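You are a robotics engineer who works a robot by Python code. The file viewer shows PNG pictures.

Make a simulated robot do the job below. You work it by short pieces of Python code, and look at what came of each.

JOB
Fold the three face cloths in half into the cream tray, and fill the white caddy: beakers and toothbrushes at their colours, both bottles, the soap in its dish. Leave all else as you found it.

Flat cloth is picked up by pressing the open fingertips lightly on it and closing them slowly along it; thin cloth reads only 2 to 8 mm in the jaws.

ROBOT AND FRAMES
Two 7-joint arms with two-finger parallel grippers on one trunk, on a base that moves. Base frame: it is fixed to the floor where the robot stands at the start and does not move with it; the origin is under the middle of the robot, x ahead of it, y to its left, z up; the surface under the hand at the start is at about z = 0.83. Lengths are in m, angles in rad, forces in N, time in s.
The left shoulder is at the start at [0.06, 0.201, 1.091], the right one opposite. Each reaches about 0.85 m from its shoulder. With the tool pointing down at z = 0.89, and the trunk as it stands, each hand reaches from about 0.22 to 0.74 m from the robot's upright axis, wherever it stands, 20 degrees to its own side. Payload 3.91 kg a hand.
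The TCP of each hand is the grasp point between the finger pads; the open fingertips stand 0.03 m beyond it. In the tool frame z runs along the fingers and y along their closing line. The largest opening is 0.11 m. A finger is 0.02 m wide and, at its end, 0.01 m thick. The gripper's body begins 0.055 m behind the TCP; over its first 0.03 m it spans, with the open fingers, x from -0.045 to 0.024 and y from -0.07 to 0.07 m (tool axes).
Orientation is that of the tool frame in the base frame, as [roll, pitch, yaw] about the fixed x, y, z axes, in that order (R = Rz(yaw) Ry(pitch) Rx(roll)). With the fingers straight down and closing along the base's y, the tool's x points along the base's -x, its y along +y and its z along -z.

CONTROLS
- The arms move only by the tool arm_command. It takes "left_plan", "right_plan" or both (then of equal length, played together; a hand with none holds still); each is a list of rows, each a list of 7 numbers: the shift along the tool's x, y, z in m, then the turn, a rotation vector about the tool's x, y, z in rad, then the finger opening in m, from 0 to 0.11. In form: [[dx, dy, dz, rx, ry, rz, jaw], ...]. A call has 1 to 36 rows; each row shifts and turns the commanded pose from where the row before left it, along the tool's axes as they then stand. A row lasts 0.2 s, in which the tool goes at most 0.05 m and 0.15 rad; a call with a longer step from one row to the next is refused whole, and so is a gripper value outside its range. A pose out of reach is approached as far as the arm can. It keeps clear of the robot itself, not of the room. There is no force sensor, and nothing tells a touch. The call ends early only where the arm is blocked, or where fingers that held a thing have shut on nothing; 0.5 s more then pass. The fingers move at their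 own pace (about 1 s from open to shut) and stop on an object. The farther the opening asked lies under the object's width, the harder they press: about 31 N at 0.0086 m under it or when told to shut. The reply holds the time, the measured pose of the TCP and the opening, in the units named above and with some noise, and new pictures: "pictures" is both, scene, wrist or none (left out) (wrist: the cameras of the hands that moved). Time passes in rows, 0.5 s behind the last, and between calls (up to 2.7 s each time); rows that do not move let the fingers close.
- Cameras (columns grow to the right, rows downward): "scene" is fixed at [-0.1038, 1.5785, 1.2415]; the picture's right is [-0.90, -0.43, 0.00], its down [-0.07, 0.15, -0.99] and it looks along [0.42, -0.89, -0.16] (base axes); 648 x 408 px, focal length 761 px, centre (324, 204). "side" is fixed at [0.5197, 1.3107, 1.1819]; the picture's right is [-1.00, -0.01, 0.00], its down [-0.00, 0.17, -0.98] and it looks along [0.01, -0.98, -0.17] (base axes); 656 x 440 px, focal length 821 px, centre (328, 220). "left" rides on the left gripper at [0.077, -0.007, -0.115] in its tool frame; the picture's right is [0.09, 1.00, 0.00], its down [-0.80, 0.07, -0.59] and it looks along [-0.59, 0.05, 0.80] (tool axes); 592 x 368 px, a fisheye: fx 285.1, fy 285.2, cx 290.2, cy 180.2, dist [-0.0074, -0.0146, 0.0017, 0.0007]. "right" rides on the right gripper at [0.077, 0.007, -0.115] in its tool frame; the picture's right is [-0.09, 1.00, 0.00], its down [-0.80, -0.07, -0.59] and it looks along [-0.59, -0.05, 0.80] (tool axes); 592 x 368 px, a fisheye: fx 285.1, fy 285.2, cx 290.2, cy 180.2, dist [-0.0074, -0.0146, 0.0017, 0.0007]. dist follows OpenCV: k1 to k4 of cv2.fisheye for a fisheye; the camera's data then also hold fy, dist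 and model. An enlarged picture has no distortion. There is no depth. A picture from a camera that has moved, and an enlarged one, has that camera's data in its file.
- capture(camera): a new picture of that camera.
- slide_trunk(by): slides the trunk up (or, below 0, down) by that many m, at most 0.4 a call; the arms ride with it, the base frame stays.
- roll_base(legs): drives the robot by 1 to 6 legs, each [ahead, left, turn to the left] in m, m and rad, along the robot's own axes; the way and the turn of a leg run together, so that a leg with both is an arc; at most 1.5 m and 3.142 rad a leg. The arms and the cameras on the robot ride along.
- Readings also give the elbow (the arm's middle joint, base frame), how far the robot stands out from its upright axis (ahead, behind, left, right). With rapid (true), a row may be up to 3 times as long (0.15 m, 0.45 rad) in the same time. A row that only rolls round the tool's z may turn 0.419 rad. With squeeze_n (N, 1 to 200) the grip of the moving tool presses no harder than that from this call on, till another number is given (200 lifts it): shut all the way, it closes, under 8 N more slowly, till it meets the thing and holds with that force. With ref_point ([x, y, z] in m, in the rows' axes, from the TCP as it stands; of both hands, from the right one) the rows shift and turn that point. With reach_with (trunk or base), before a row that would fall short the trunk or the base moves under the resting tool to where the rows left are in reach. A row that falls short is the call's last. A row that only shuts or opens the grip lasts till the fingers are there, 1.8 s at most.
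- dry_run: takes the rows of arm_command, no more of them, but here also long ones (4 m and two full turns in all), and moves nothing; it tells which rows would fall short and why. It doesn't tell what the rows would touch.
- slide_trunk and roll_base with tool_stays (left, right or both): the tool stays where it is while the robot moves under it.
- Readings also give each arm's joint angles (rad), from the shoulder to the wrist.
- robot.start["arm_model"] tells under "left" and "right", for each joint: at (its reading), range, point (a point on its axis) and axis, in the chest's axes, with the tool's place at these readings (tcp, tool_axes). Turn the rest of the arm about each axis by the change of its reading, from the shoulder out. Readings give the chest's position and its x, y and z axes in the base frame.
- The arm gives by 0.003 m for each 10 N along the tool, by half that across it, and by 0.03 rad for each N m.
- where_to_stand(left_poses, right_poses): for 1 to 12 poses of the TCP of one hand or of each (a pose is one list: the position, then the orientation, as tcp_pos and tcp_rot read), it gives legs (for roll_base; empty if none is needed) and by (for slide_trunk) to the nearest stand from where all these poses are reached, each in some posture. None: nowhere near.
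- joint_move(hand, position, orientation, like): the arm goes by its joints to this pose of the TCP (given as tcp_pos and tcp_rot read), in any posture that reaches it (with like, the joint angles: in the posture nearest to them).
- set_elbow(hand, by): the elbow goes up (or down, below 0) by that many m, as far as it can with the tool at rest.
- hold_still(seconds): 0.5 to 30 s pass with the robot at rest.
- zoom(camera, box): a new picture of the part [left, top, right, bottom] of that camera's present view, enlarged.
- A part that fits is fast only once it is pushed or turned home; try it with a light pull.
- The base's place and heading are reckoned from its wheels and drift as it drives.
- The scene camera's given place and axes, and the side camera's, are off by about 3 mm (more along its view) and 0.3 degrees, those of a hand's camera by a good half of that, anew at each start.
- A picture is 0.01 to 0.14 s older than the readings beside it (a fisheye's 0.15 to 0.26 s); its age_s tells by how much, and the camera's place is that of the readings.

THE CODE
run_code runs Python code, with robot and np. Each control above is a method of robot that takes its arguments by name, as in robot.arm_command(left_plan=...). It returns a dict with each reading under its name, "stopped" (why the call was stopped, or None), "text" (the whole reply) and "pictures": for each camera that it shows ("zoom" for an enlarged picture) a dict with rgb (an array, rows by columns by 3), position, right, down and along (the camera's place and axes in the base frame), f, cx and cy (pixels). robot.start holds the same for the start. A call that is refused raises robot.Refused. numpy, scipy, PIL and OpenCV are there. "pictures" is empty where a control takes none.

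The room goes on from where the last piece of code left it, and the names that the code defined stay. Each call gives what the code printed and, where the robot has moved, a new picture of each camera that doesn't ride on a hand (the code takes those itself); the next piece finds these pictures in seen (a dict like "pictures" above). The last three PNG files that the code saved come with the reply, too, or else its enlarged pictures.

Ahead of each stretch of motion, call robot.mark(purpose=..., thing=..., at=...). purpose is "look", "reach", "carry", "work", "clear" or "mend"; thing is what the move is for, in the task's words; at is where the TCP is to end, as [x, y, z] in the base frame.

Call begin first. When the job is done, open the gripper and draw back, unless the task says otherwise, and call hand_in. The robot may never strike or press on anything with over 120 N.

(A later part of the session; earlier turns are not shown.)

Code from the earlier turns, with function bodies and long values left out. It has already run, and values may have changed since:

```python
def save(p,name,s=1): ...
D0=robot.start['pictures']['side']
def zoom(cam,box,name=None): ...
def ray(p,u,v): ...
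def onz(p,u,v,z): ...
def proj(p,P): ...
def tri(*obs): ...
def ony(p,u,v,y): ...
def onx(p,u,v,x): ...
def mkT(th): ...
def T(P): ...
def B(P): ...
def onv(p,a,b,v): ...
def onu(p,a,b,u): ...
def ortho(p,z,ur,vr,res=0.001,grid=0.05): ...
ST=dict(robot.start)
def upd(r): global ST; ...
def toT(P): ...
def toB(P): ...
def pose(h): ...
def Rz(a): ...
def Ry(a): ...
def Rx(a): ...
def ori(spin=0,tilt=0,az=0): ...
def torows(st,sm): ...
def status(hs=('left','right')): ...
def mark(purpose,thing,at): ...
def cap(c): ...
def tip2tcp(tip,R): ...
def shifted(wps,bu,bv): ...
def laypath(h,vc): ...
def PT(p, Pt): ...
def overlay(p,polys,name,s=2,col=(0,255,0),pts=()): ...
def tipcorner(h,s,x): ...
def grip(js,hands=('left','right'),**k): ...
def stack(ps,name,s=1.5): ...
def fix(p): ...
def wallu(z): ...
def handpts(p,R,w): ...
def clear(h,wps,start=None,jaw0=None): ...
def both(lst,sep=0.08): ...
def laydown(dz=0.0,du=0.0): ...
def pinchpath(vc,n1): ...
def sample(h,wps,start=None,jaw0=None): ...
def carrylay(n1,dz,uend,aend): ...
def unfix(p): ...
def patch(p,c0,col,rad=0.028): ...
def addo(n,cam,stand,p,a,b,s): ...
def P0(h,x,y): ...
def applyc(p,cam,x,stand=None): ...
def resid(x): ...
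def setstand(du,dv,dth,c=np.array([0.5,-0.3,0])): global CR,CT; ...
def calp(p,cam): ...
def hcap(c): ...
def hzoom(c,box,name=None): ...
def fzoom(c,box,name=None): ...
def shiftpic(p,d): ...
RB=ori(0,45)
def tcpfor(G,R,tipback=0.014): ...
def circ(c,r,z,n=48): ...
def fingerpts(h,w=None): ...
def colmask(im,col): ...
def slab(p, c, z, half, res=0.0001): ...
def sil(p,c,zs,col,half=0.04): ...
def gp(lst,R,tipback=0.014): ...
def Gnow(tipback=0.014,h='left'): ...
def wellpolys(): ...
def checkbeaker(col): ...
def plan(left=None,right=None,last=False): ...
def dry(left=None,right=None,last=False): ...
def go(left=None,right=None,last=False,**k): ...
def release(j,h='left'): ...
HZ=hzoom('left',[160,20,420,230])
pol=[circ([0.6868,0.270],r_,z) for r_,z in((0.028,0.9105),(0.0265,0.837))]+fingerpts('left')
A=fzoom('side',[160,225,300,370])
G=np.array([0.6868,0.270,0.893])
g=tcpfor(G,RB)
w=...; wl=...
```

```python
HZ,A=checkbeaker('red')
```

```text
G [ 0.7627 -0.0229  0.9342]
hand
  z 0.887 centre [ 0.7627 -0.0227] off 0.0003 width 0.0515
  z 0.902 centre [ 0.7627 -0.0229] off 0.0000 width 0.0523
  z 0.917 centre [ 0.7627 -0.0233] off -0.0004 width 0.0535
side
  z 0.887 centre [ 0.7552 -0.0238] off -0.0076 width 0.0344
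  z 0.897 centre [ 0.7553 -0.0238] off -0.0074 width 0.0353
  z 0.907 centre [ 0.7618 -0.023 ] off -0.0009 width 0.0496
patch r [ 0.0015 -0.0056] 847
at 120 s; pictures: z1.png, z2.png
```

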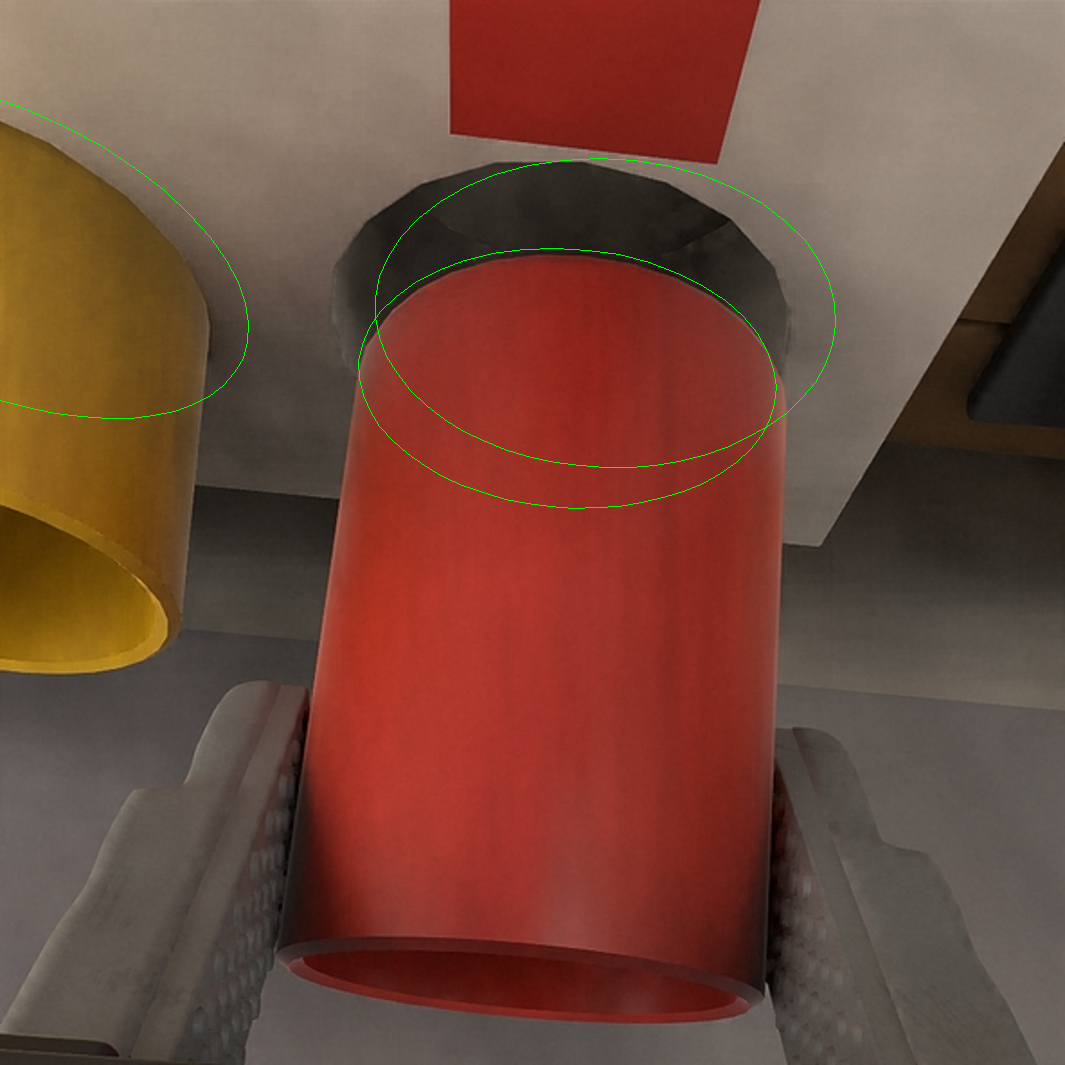

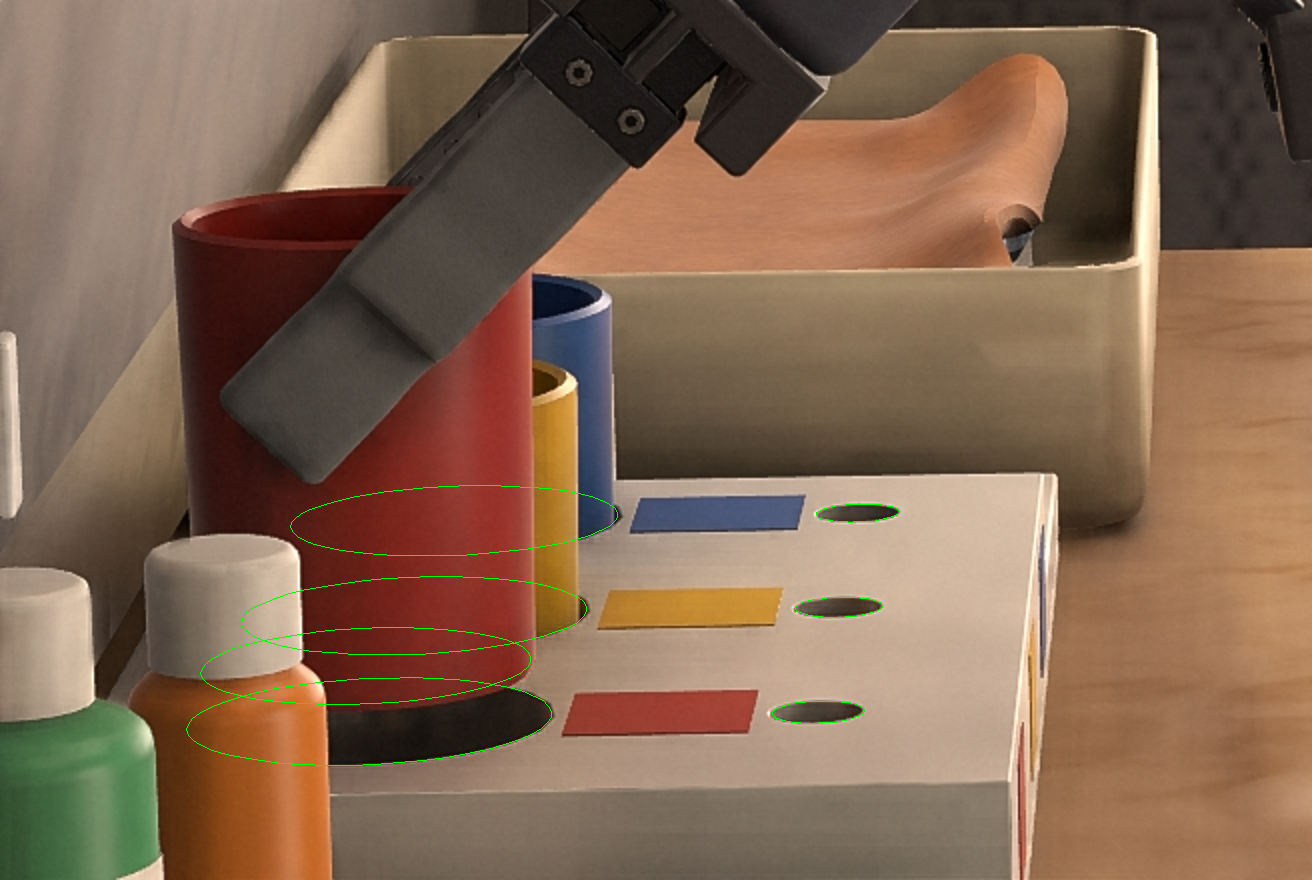

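```python
w=[0.7619,-0.0243]
wl=gp([([w[0],w[1],0.929],0,2),([w[0],w[1],0.905],0,3),([w[0],w[1],0.8915],0,3)],RB)
mark('carry','red beaker',wl[-1][0]);r=go(wl)
print(Gnow())
A=fzoom('side',[160,205,270,295]);overlay(A,wellpolys(),'z2.png',1)
if Gnow()[2]<0.895:
    g0=pose('left')[0]
    mark('clear','red beaker',g0-0.06*RB[:,2])
    release(0.062)
A=fzoom('side',[105,225,215,405],'z1.png');A=fzoom('scene',[155,195,263,305],'z3.png')
```

```text
left [ 0.75   -0.024   0.9035] z [ 0.707  0.006 -0.707] y [-0.005  1.     0.004] grip 0.0562 q [-0.476, 1.204, -0.562, 1.244, -0.361, 0.084, 0.644] elbow [ 0.368 -0.01   1.255]
base [0.0399, -0.1061, 0.079] chest [0.044, -0.1091, 1.0908] t 122.1
[ 0.7613 -0.0239  0.8922]
left [ 0.75   -0.0241  0.9037] z [ 0.706  0.005 -0.708] y [-0.003  1.     0.004] grip 0.0621 q [-0.476, 1.204, -0.562, 1.243, -0.361, 0.087, 0.644] elbow [ 0.368 -0.01   1.255]
base [0.0399, -0.1061, 0.079] chest [0.044, -0.1091, 1.0908] t 123.1
at 123 s; pictures: scene, side, z2.png, z1.png, z3.png
```

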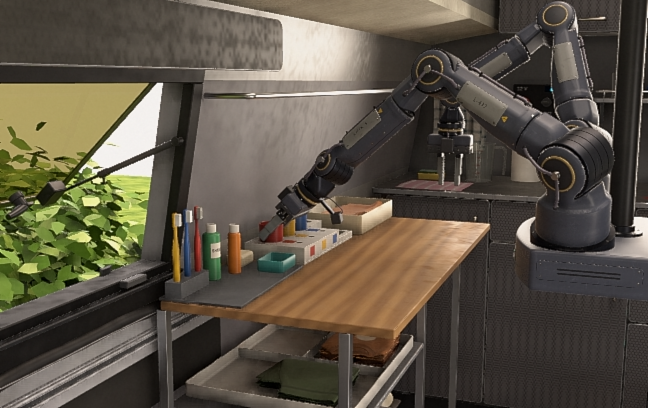

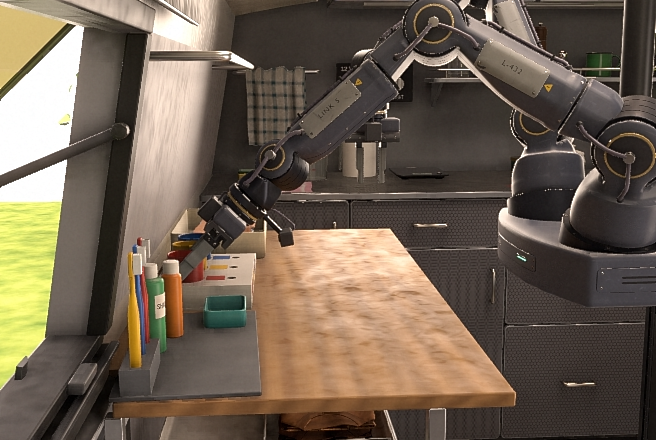

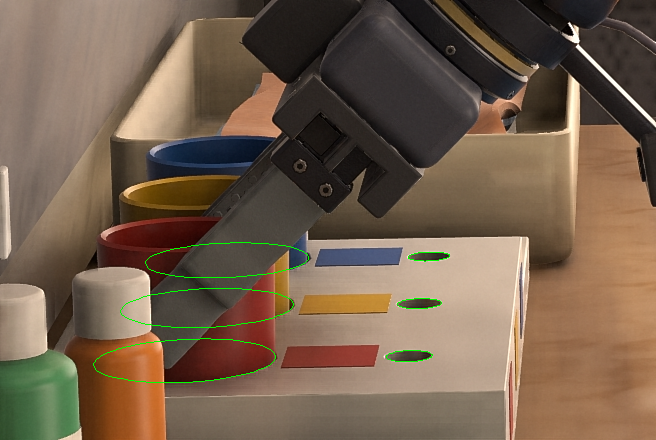

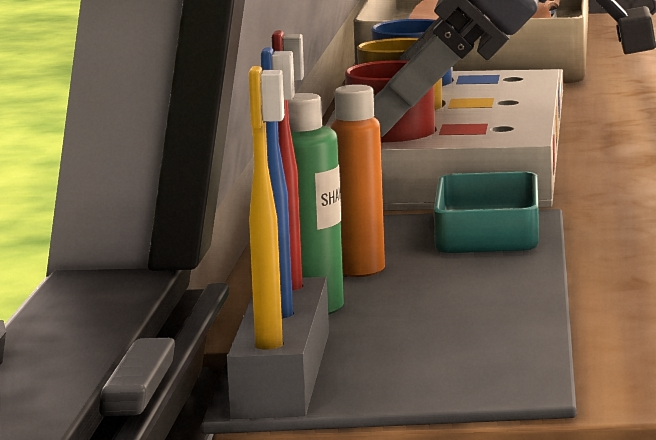

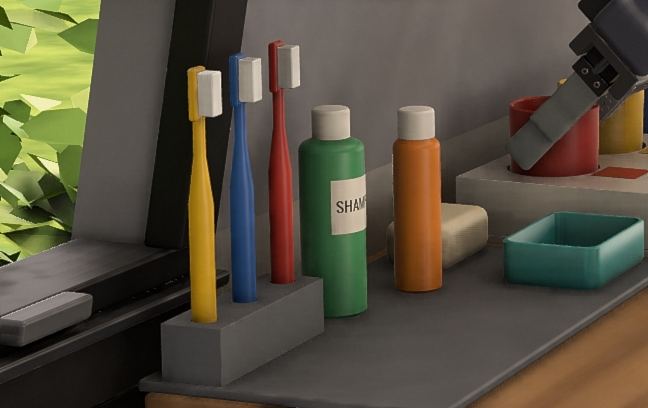

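```python
def handpts(p,R,w):
    pts={}
    pts['fing']=[p+R@np.array([x,s*(w/2+t),zz]) for x in(-.011,.011) for s in(1,-1) for t,zz in[(0,.03),(.011,.03),(.012,0.004),(.016,0.003),(.016,-.02),(.016,-.04),(.018,-.055)]]
    pts['body']=[p+R@np.array([x,y,zz]) for x in(-.026,.026) for y in np.linspace(-.068,.068,5) for zz in(-.055,-.08,-.108)]+[p+R@np.array([-.046,y,zz]) for y in(-.03,.03) for zz in(-.07,-.11)]
    pts['cam']=[p+R@(np.array([.085,0,-.125])+np.array([a,b,c])) for a in(-.02,.02) for b in(-.022,.022) for c in(-.02,.02)]
    return {k:np.array(v) for k,v in pts.items()}
RS=ori(0,55)
g0=pose('left')[0]
G=np.array([0.7785,0.3273,0.908]);g=tcpfor(G,RS)
wl=[(g0-0.03*RB[:,2]+[0,0,.001],RB,0.062,2),(g0-0.075*RB[:,2]+[0,0.005,0],RB,0.062,2),([0.672,0.16,0.962],ori(0,50),0.04,6),([0.70,0.31,0.953],RS,0.026,5),(g-0.045*RS[:,2],RS,0.026,2)]
clear('left',wl)
if dry(wl):
    mark('reach','blue toothbrush',wl[-1][0]);r=go(wl)
```

```text
left wall clearance 0.066 (row 0), rail 0.102 (row 2)
every row is in reach
left [0.7283 0.3283 0.9418] z [ 0.818 -0.001 -0.575] y [-0.001  1.    -0.003] grip 0.0261 q [0.354, 0.888, -0.204, 1.227, -1.625, -0.297, 1.211] elbow [0.332 0.244 1.259]
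base [0.0399, -0.1061, 0.079] chest [0.0437, -0.108, 1.0897] t 126.9
at 127 s; pictures: scene, side
```

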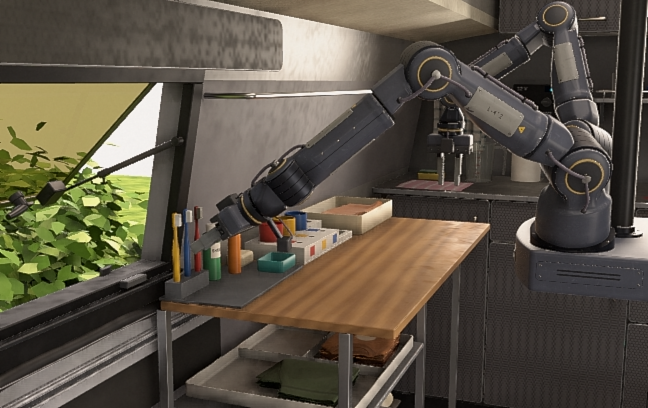

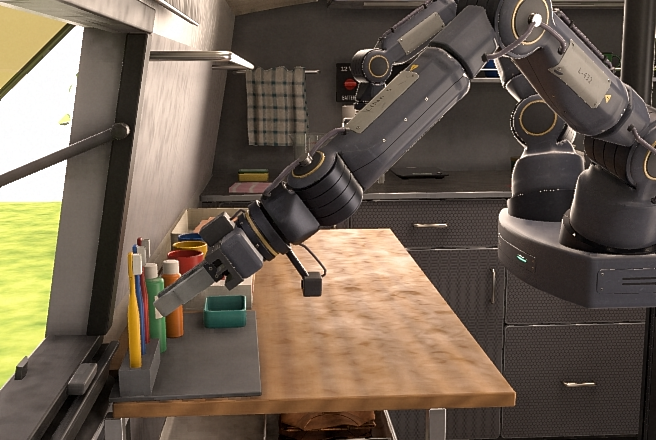

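```python
HZ=hzoom('left',[190,30,400,220])
BR={'blue':[0.7785,0.3273],'yellow':[0.778,0.368],'red':[0.7807,0.285]}
for c in BR:
    print(c);a=sil(HZ,BR[c],[0.875,0.89,0.905,0.915],c,0.018)
overlay(HZ,fingerpts('left'),'z1.png',1.6,pts=[[*BR[c],z] for c in BR for z in(0.875,0.908)])
A=fzoom('side',[105,225,215,405]);overlay(A,fingerpts('left'),'z2.png',2,pts=[[BR[c][0],BR[c][1]+.004,z] for c in BR for z in(0.875,0.908)])
```

```text
blue
  z 0.875 centre [0.7785 0.3284] off 0.0011 width 0.0175
  z 0.890 centre [0.7785 0.3263] off -0.0011 width 0.0127
  z 0.905 centre [0.7785 0.3259] off -0.0014 width 0.0124
  z 0.915 centre [0.7785 0.3258] off -0.0016 width 0.0121
yellow
  z 0.875 centre [0.778 0.368] off -0.0000 width 0.0128
  z 0.890 centre [0.7781 0.3678] off -0.0003 width 0.0131
  z 0.905 centre [0.7781 0.3678] off -0.0003 width 0.0117
  z 0.915 centre [0.7768 0.3726] off 0.0047 width 0.0262
red
  z 0.875 centre [0.7807 0.285 ] off -0.0000 width 0.0116
  z 0.890 centre [0.7807 0.285 ] off -0.0001 width 0.0117
  z 0.905 centre [0.7807 0.2849] off -0.0002 width 0.0117
  z 0.915 centre [0.7807 0.2848] off -0.0003 width 0.0117
at 127 s; pictures: z1.png, z2.png
```

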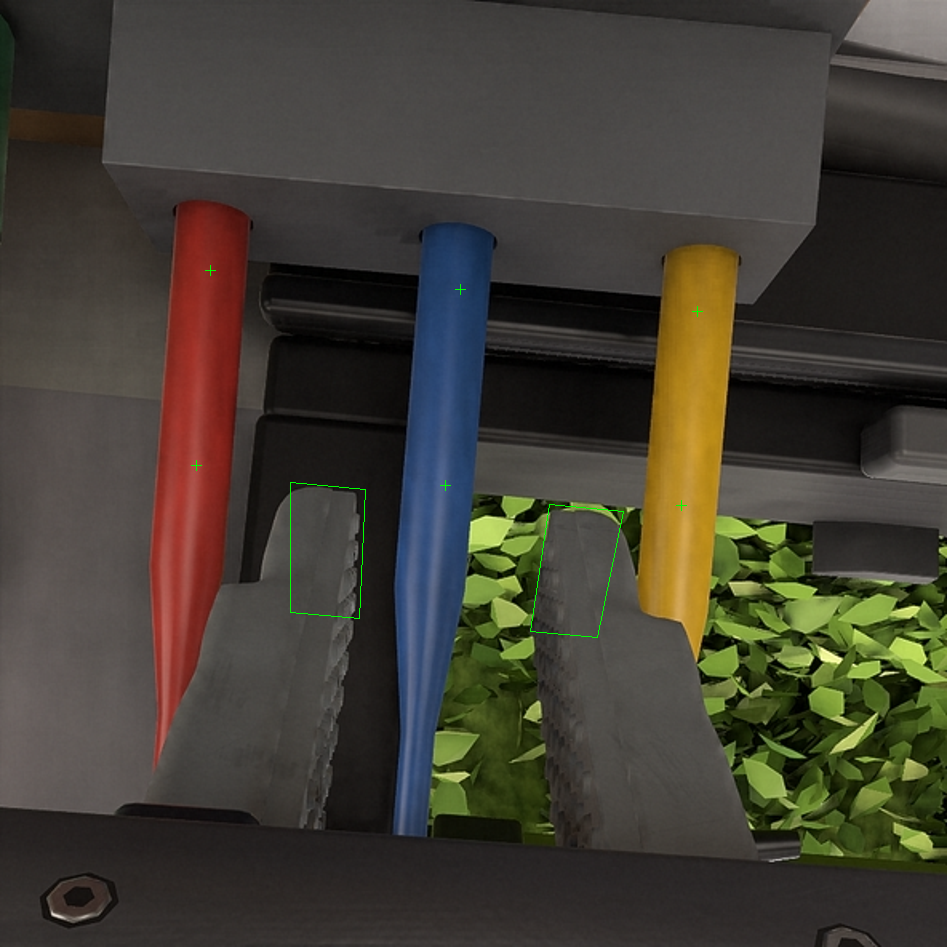

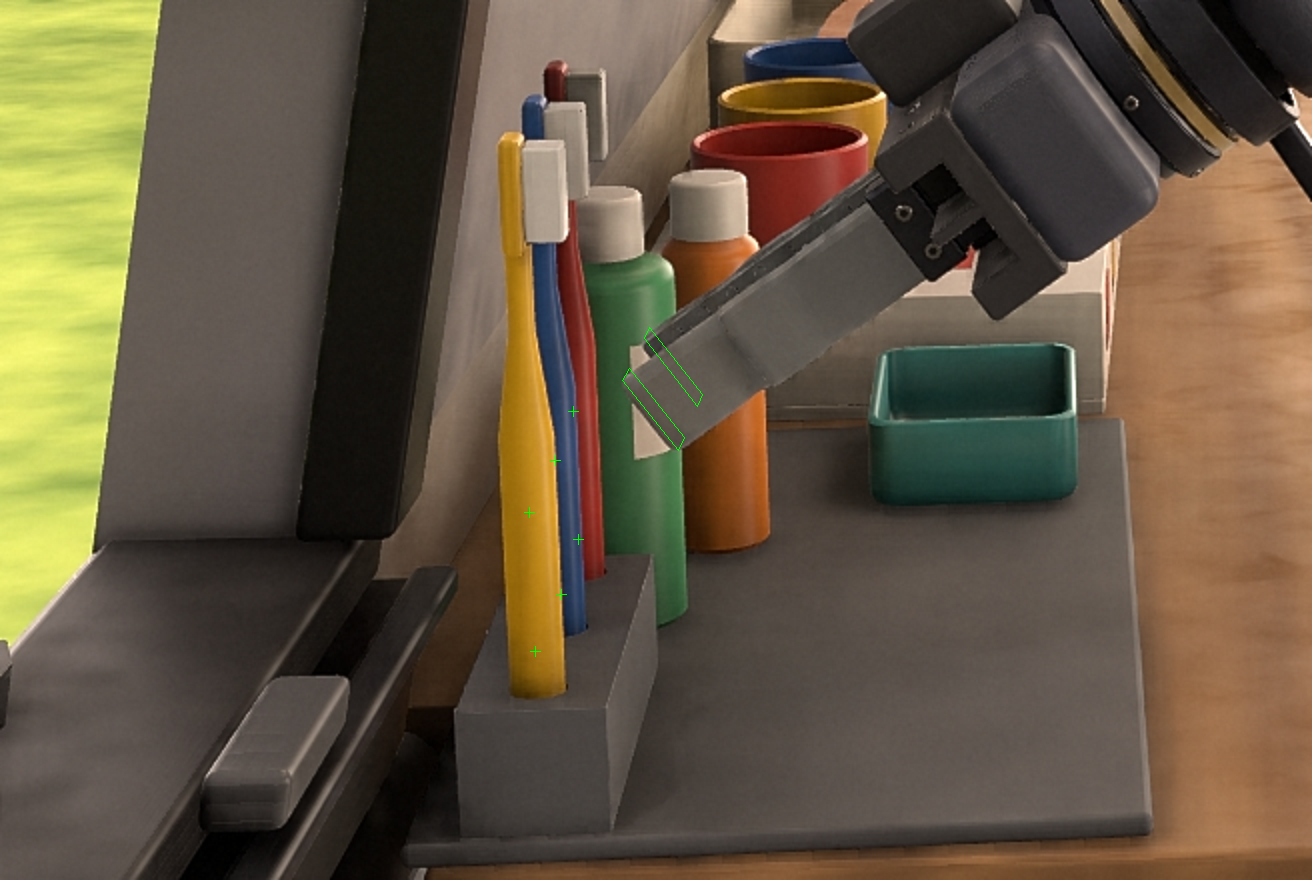

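```python
G=np.array([0.7785,0.3264,0.908]);g=tcpfor(G,RS)
mark('reach','blue toothbrush',g)
r=go([(g-0.024*RS[:,2],RS,0.026,2),(g,RS,0.026,3)])
r=grip([0.0],('left',),squeeze_n=15)
A0=fzoom('side',[105,225,215,405],'z1.png')
if 0.009<ST['left_grip_width']<0.015:
    G=Gnow()
    wl=gp([(G+[0,0,0.015],0,2),(G+[0,0,0.042],0,3)],RS)
    mark('carry','blue toothbrush',wl[-1][0]);r=go(wl)
    A=fzoom('side',[105,205,215,405]);overlay(A,fingerpts('left'),'z2.png',2)
    HZ=hzoom('left',[190,0,400,200],'z3.png')
```

```text
left [0.7651 0.3267 0.9175] z [ 0.822  0.    -0.569] y [-0.001  1.    -0.001] grip 0.0261 q [0.326, 1.033, -0.262, 1.035, -1.703, -0.316, 1.365] elbow [0.361 0.231 1.221]
base [0.0399, -0.1061, 0.079] chest [0.0438, -0.108, 1.0897] t 128.3
left [0.7653 0.3263 0.9175] z [ 0.821  0.    -0.571] y [-0.001  1.    -0.   ] grip 0.0114 q [0.325, 1.033, -0.265, 1.035, -1.705, -0.318, 1.368] elbow [0.362 0.23  1.221]
base [0.0399, -0.1061, 0.079] chest [0.0439, -0.1081, 1.0897] t 129.9
left [0.7657 0.3262 0.9598] z [ 0.821  0.    -0.571] y [-0.001  1.    -0.   ] grip 0.0114 q [0.248, 0.969, -0.372, 1.049, -1.805, -0.365, 1.546] elbow [0.357 0.215 1.246]
base [0.0399, -0.1061, 0.079] chest [0.0438, -0.1081, 1.0897] t 131.2
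at 131 s; pictures: scene, side, z1.png, z2.png, z3.png
```

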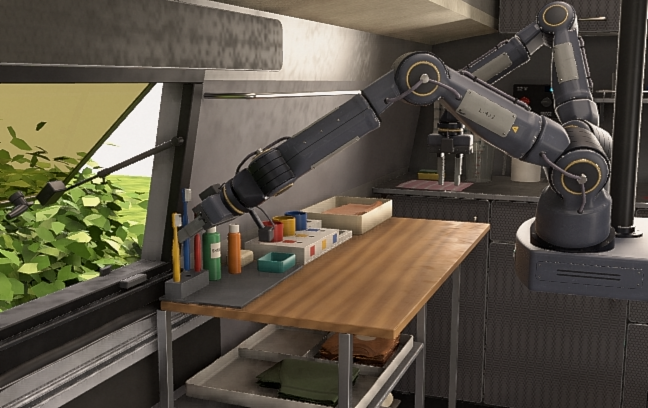

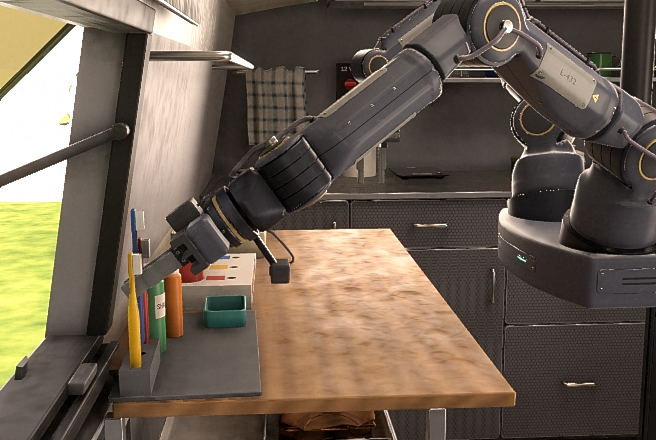

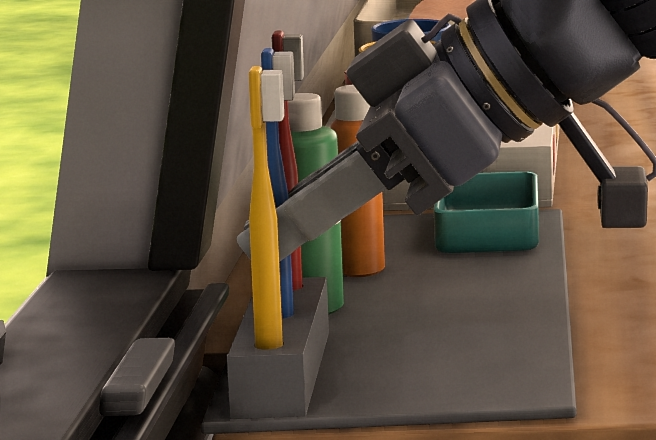

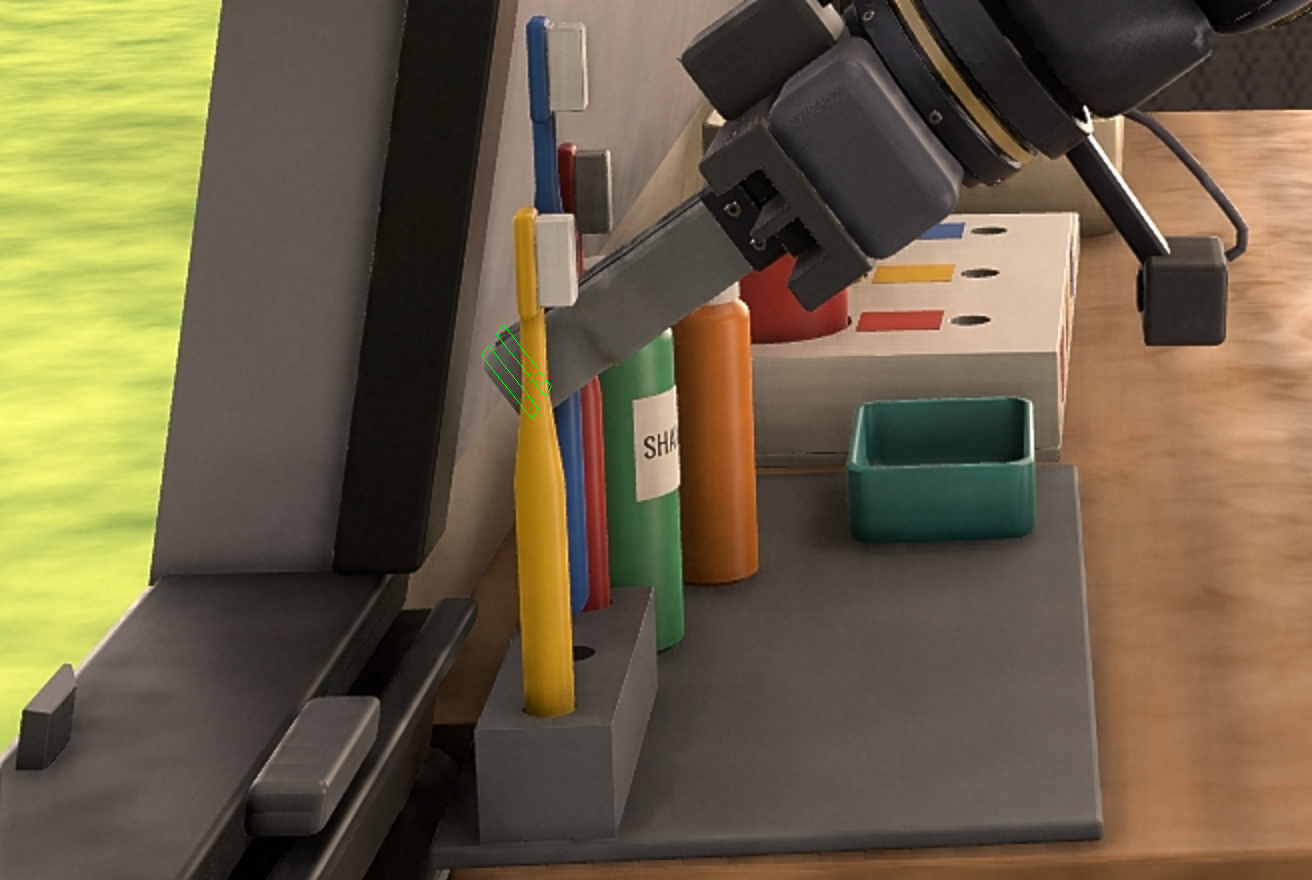

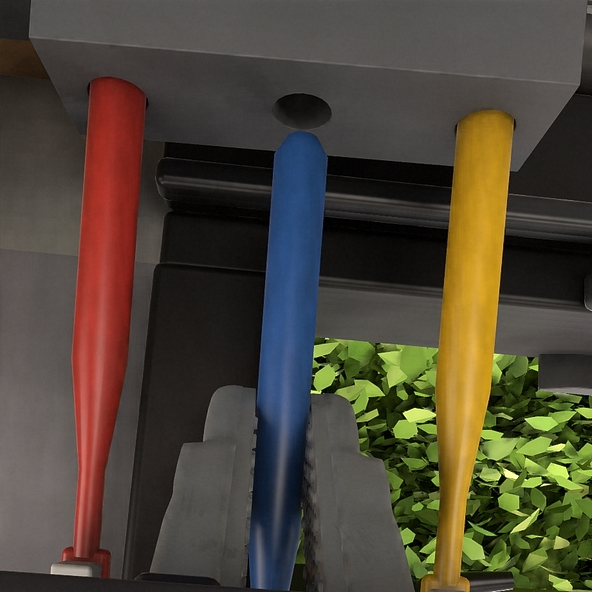

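```python
wl=gp([([0.73,0.324,0.957],0,2),([0.69,0.27,0.962],0,3),([0.685,0.0,0.962],0,7),([0.6895,-0.1703,0.949],0,6)],RS)
if dry(wl):
    mark('carry','blue toothbrush',wl[-1][0]);r=go(wl)
```

```text
every row is in reach
left [ 0.6754 -0.1696  0.9563] z [ 0.818  0.003 -0.575] y [0.002 1.    0.008] grip 0.0114 q [-1.07, 1.379, -0.967, 1.44, 0.459, 0.019, 0.38] elbow [ 0.247 -0.167  1.25 ]
base [0.0399, -0.1061, 0.079] chest [0.0436, -0.1097, 1.0895] t 135.8
at 136 s; pictures: scene, side
```

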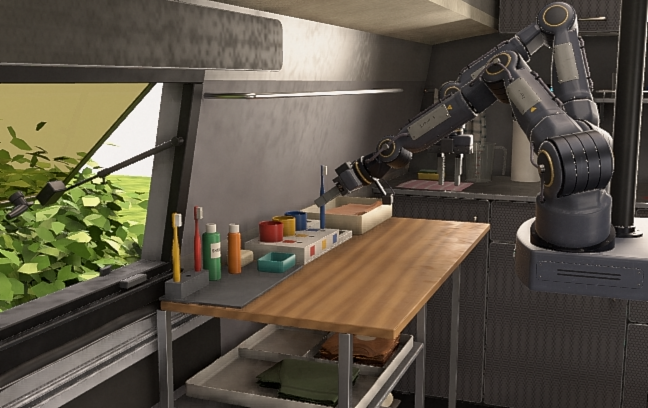

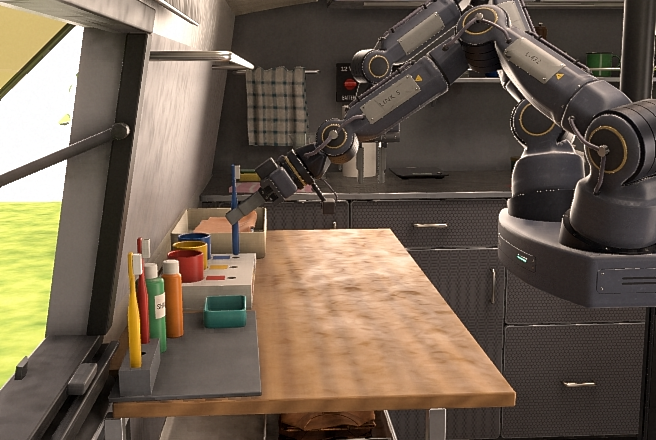

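```python
def holefit(p,c,rad=0.014):
    ur=(c[0]-rad,c[0]+rad);vr=(c[1]-rad,c[1]+rad);res=0.00005
    return ortho(p,0.869,ur,vr,res,0.002)[0]
def checkbrush(col):
    G=Gnow();print('G',G);zb=G[2]-0.073
    HZ=hzoom('left',[245,0,345,100]);q=PT(calp(D0,'side'),[G[0],G[1],0.90]);A=fzoom('side',[q[0]-55,q[1]-40,q[0]+55,q[1]+34])
    print('hand');a=sil(HZ,G,[zb+.006,zb+.015,zb+.03],col,0.012)
    print('side');b=sil(A,G,[zb+.008,zb+.015,zb+.03,zb+0.045],col,0.012)
    pol=wellpolys()+[circ(G,0.006,zb+0.004)]
    overlay(HZ,pol,'z1.png',1.6);overlay(A,pol,'z2.png',2)
    return HZ,A
HZ,A=checkbrush('blue')
```

```text
G [ 0.6885 -0.1695  0.9471]
hand
  z 0.880 centre [ 0.6885 -0.1696] off -0.0001 width 0.0238
  z 0.889 centre [ 0.6885 -0.1708] off -0.0013 width 0.0214
  z 0.904 centre [ 0.6885 -0.1696] off -0.0001 width 0.0238
side
  z 0.882 centre [ 0.6889 -0.1695] off 0.0004 width 0.0108
  z 0.889 centre [ 0.6888 -0.1695] off 0.0003 width 0.0108
  z 0.904 centre [ 0.689  -0.1695] off 0.0005 width 0.0110
  z 0.919 centre [ 0.689  -0.1695] off 0.0005 width 0.0109
at 136 s; pictures: z1.png, z2.png
```

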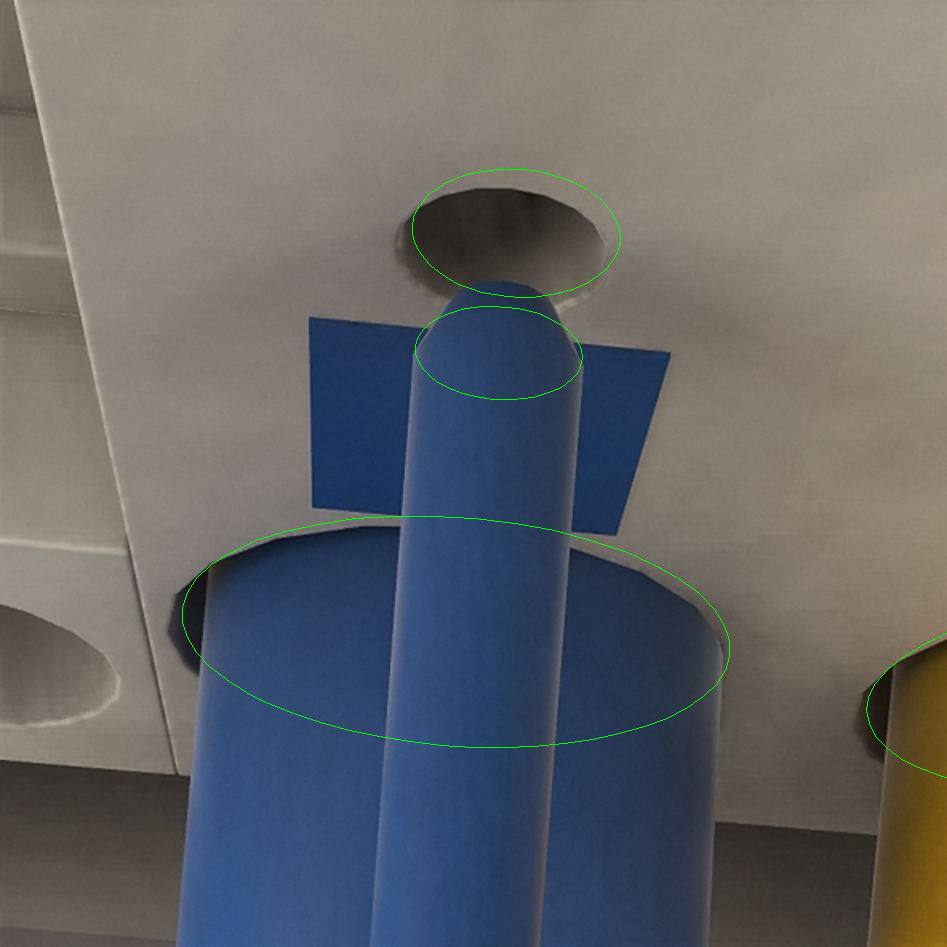

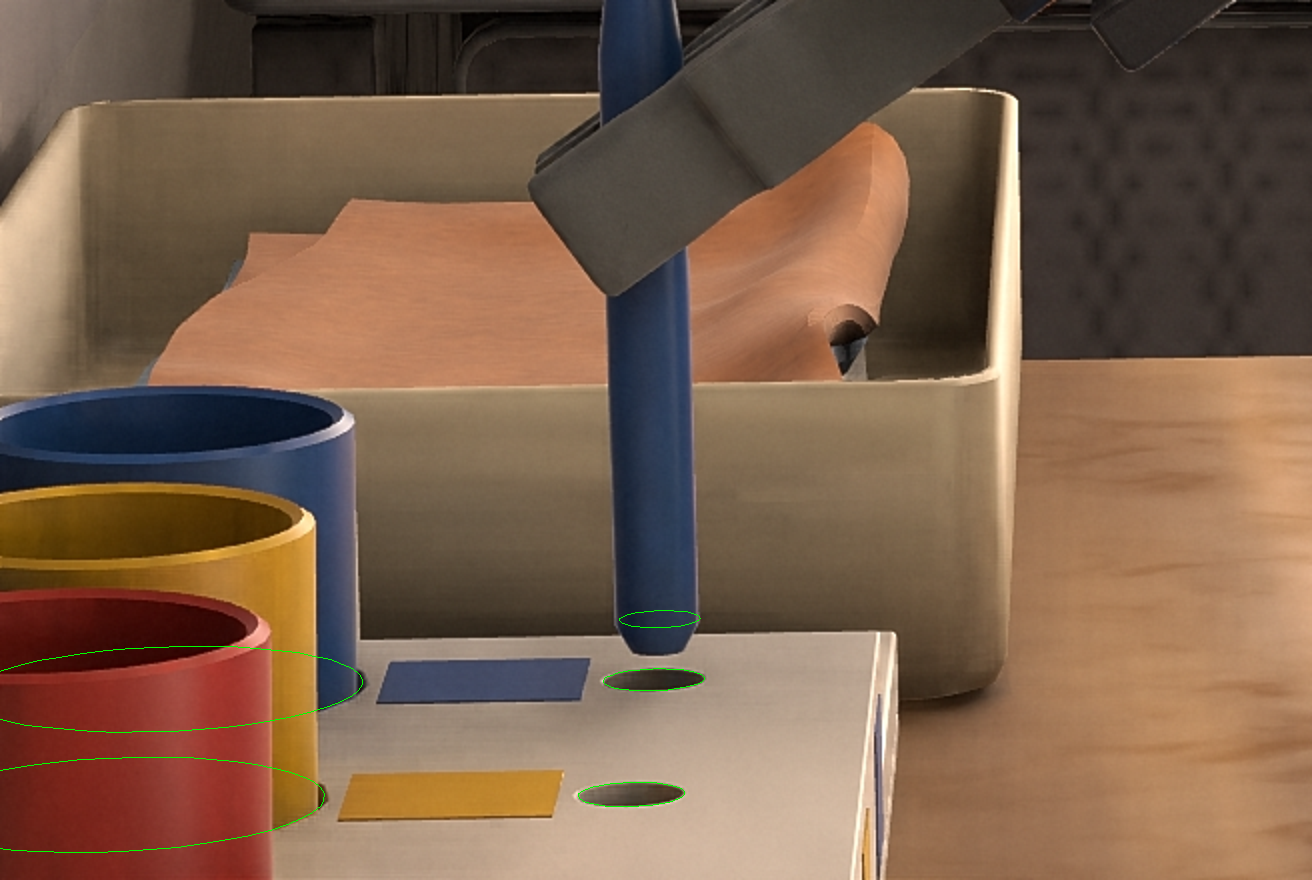

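```python
def insertbrush(col,w,nxt):
    wl=gp([([w[0],w[1],0.943],0,2),([w[0],w[1],0.92],0,3),([w[0],w[1],0.9075],0,3)],RS)
    mark('carry',col+' toothbrush',wl[-1][0]);r=go(wl)
    print(Gnow())
    q=PT(calp(D0,'side'),[w[0],w[1],0.92]);A=fzoom('side',[q[0]-80,q[1]-55,q[0]+80,q[1]+52],'z2.png')
    if Gnow()[2]<0.9125:
        g0=pose('left')[0]
        mark('clear',col+' toothbrush',g0-0.06*RS[:,2])
        release(0.026)
        if nxt:
            G=np.array([*BR[nxt],0.908]);g=tcpfor(G,RS);vs=g0[1]
            n=int(np.ceil((G[1]-0.02-vs)/0.036))
            wl=[(g0-0.025*RS[:,2]+[0,0,.001],RS,0.026,2),(g0-0.06*RS[:,2]+[0,0.003,0],RS,0.026,2),([0.63,0.08,0.955],RS,0.026,int(np.ceil((0.08-vs)/0.036))),([0.70,G[1]-0.017,0.953],RS,0.026,int(np.ceil((G[1]-0.08)/0.036))),(g-0.045*RS[:,2],RS,0.026,2)]
            if dry(wl,last=True):
                mark('reach',nxt+' toothbrush',wl[-1][0]);r=go(wl,last=True)
insertbrush('blue',[0.6891,-0.1697],'yellow')
```

```text
left [ 0.6757 -0.1706  0.9166] z [ 0.819 -0.002 -0.574] y [0.003 1.    0.   ] grip 0.0114 q [-1.038, 1.457, -0.937, 1.424, 0.482, -0.049, 0.405] elbow [ 0.259 -0.174  1.225]
base [0.0399, -0.1061, 0.079] chest [0.0436, -0.1098, 1.0895] t 137.7
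[ 0.6888 -0.1706  0.9074]
left [ 0.6755 -0.1703  0.9167] z [ 0.818 -0.001 -0.575] y [0.002 1.    0.001] grip 0.0262 q [-1.038, 1.456, -0.937, 1.426, 0.48, -0.047, 0.403] elbow [ 0.259 -0.174  1.225]
base [0.0399, -0.1061, 0.079] chest [0.0436, -0.1098, 1.0895] t 138.5
every row is in reach
left [0.7279 0.3676 0.9406] z [ 0.819 -0.004 -0.573] y [ 0.001  1.    -0.005] grip 0.0262 q [0.367, 0.932, -0.325, 1.121, -1.705, -0.422, 1.353] elbow [0.34  0.245 1.246]
base [0.0399, -0.1061, 0.079] chest [0.0437, -0.1079, 1.0895] t 143.7
at 144 s; pictures: scene, side, z2.png
```

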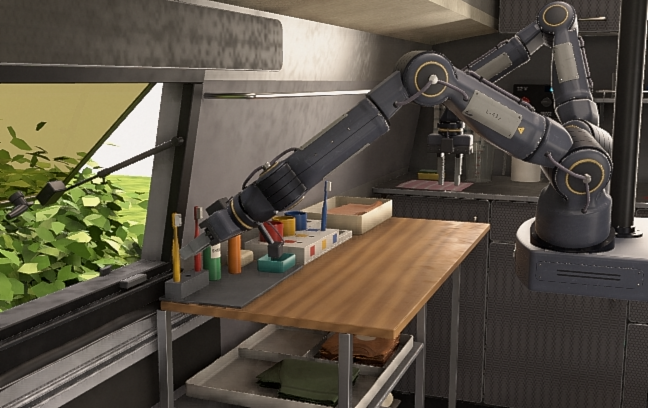

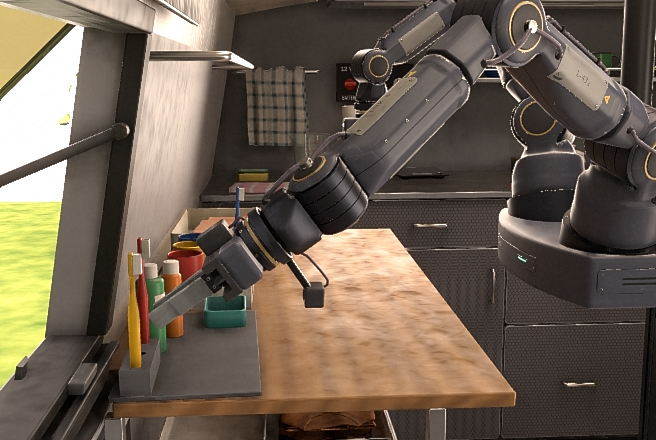

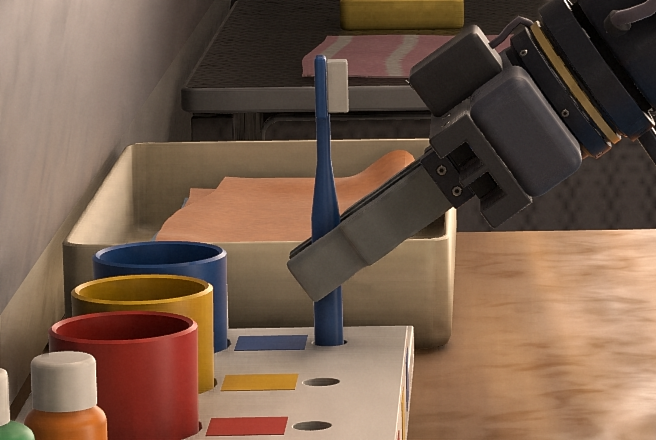

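```python
def lookbrush(c):
    HZ=hzoom('left',[190,30,400,220])
    print(c);a=sil(HZ,BR[c],[0.875,0.89,0.905,0.915],c,0.018)
    overlay(HZ,fingerpts('left'),'z1.png',1.2,pts=[[*BR[c],z] for z in(0.875,0.908)])
    A=fzoom('side',[105,205,275,405]);print('side');sil(A,[BR[c][0],BR[c][1]+.004],[0.875,0.89,0.905],c,0.012)
    overlay(A,fingerpts('left'),'z2.png',2,pts=[[BR[c][0],BR[c][1]+.004,z] for z in(0.875,0.908)])
lookbrush('yellow')
```

```text
yellow
  z 0.875 centre [0.7781 0.3661] off -0.0019 width 0.0126
  z 0.890 centre [0.7781 0.3662] off -0.0018 width 0.0128
  z 0.905 centre [0.7781 0.366 ] off -0.0020 width 0.0118
  z 0.915 centre [0.778  0.3683] off 0.0003 width 0.0313
side
  z 0.875 centre [0.7779 0.372 ] off -0.0002 width 0.0113
  z 0.890 centre [0.7784 0.3721] off 0.0004 width 0.0120
  z 0.905 centre [0.7781 0.372 ] off 0.0001 width 0.0130
at 144 s; pictures: z1.png, z2.png
```

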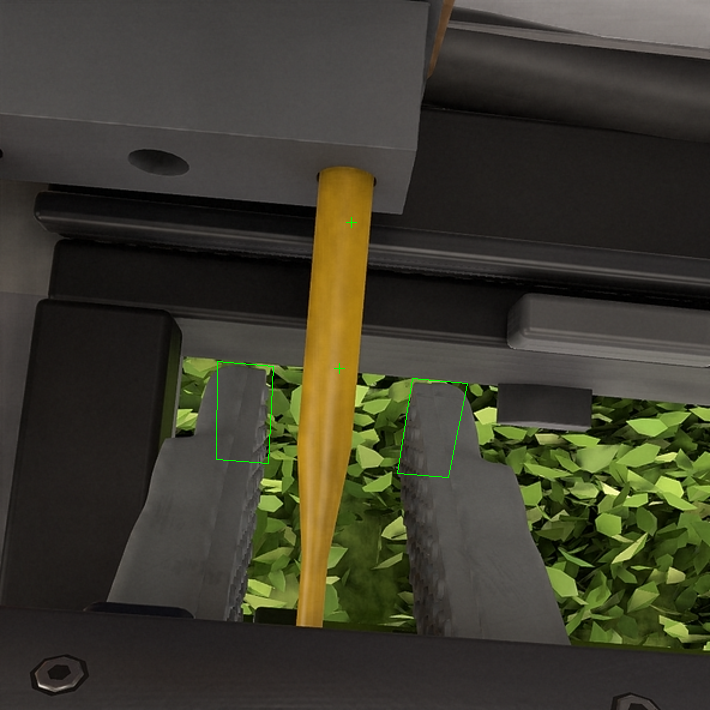

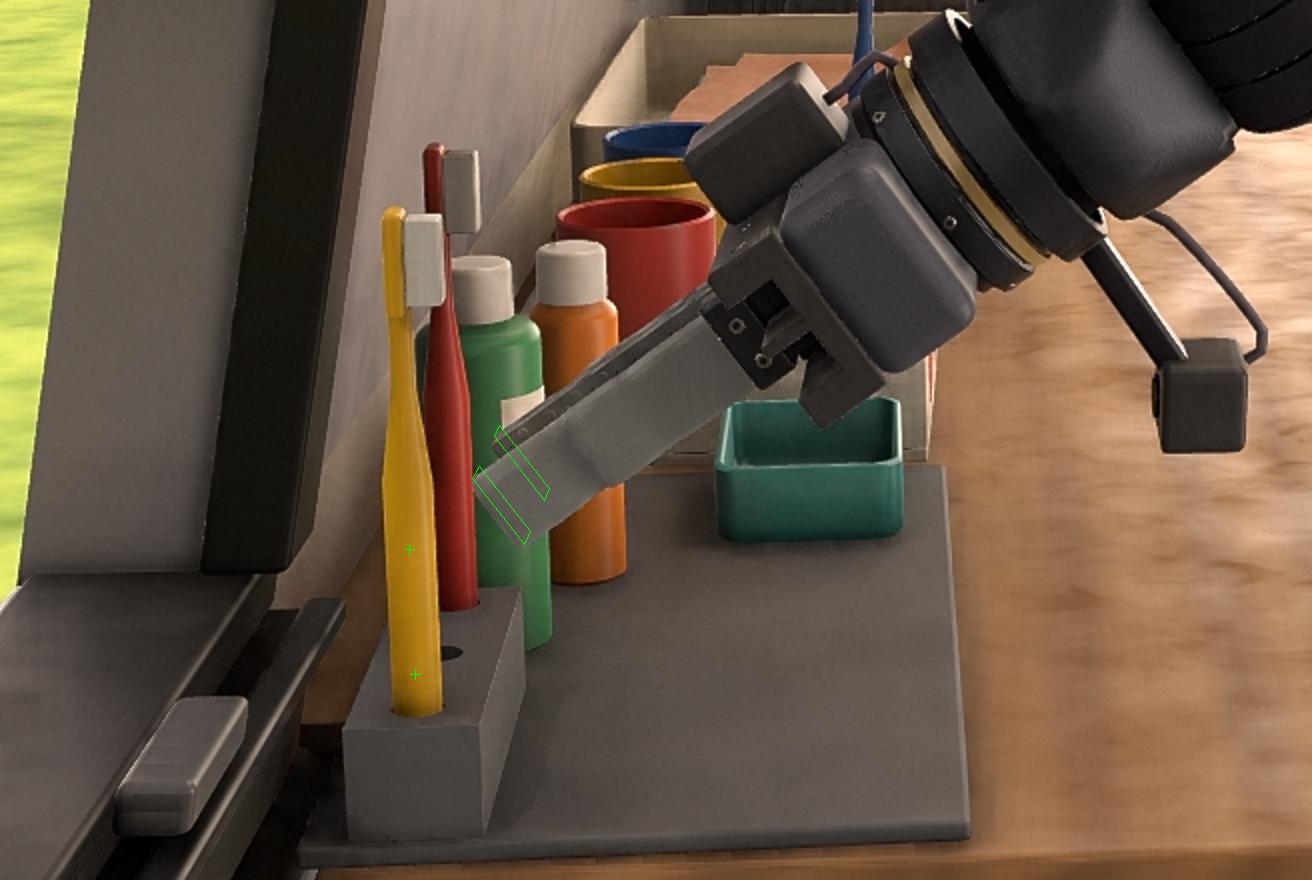

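```python
def pickbrush(col,c,w):
    G=np.array([c[0],c[1],0.908]);g=tcpfor(G,RS)
    mark('reach',col+' toothbrush',g)
    r=go([(g-0.024*RS[:,2],RS,0.026,2),(g,RS,0.026,3)])
    r=grip([0.0],('left',),squeeze_n=15)
    if 0.009<ST['left_grip_width']<0.015:
        G=Gnow();n=int(np.ceil((G[1]-0.056-w[1]-0.09)/0.036))
        wl=gp([(G+[0,0,0.015],0,2),(G+[0,0,0.038],0,2),(G+[-0.004,0,0.046],0,1),([0.73,G[1]-0.002,0.958],0,2),([0.69,G[1]-0.056,0.962],0,3),([0.686,w[1]+0.09,0.962],0,n),([w[0],w[1],0.951],0,4)],RS)
        if dry(wl):
            mark('carry',col+' toothbrush',wl[-1][0]);r=go(wl)
pickbrush('yellow',[0.778,0.3665],[0.6893,-0.0958])
```

```text
left [0.7655 0.3661 0.9168] z [ 0.817 -0.001 -0.577] y [0.002 1.    0.002] grip 0.0262 q [0.342, 1.084, -0.393, 0.909, -1.777, -0.44, 1.524] elbow [0.368 0.233 1.204]
base [0.0399, -0.1061, 0.079] chest [0.0439, -0.1079, 1.0895] t 145.1
left [0.7649 0.3666 0.9177] z [ 0.821  0.005 -0.571] y [-0.004  1.     0.003] grip 0.0114 q [0.346, 1.079, -0.38, 0.92, -1.761, -0.429, 1.499] elbow [0.366 0.234 1.205]
base [0.0399, -0.106, 0.079] chest [0.0439, -0.1078, 1.0895] t 146.7
every row is in reach
left [ 0.6753 -0.0975  0.961 ] z [ 0.815 -0.004 -0.579] y [ 0.004  1.    -0.002] grip 0.0114 q [-0.942, 1.215, -0.881, 1.588, 0.061, -0.133, 0.576] elbow [ 0.274 -0.116  1.288]
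base [0.0399, -0.1061, 0.079] chest [0.0436, -0.1095, 1.0893] t 151.7
at 152 s; pictures: scene, side
```

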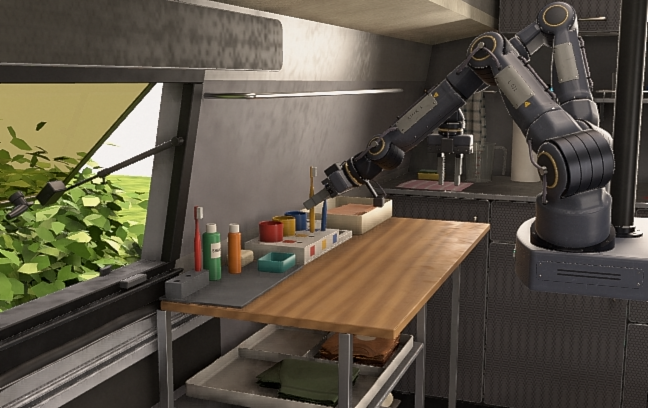

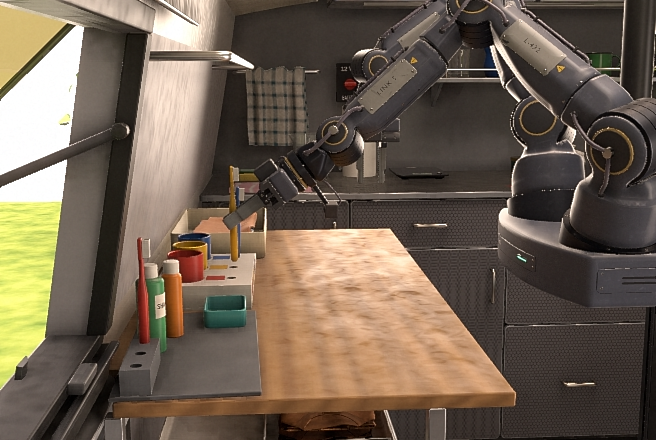

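```python
HZ,A=checkbrush('yellow')
```

```text
G [ 0.6884 -0.0975  0.9517]
hand
  z 0.885 centre [ 0.6884 -0.0988] off -0.0013 width 0.0214
  z 0.894 centre [ 0.6885 -0.0995] off -0.0020 width 0.0200
  z 0.909 centre [ 0.6884 -0.0976] off -0.0001 width 0.0238
side
  z 0.887 centre [ 0.6883 -0.0975] off -0.0001 width 0.0105
  z 0.894 centre [ 0.6881 -0.0975] off -0.0003 width 0.0107
  z 0.909 centre [ 0.6883 -0.0975] off -0.0001 width 0.0109
  z 0.924 centre [ 0.6884 -0.0975] off -0.0000 width 0.0110
at 152 s; pictures: z1.png, z2.png
```

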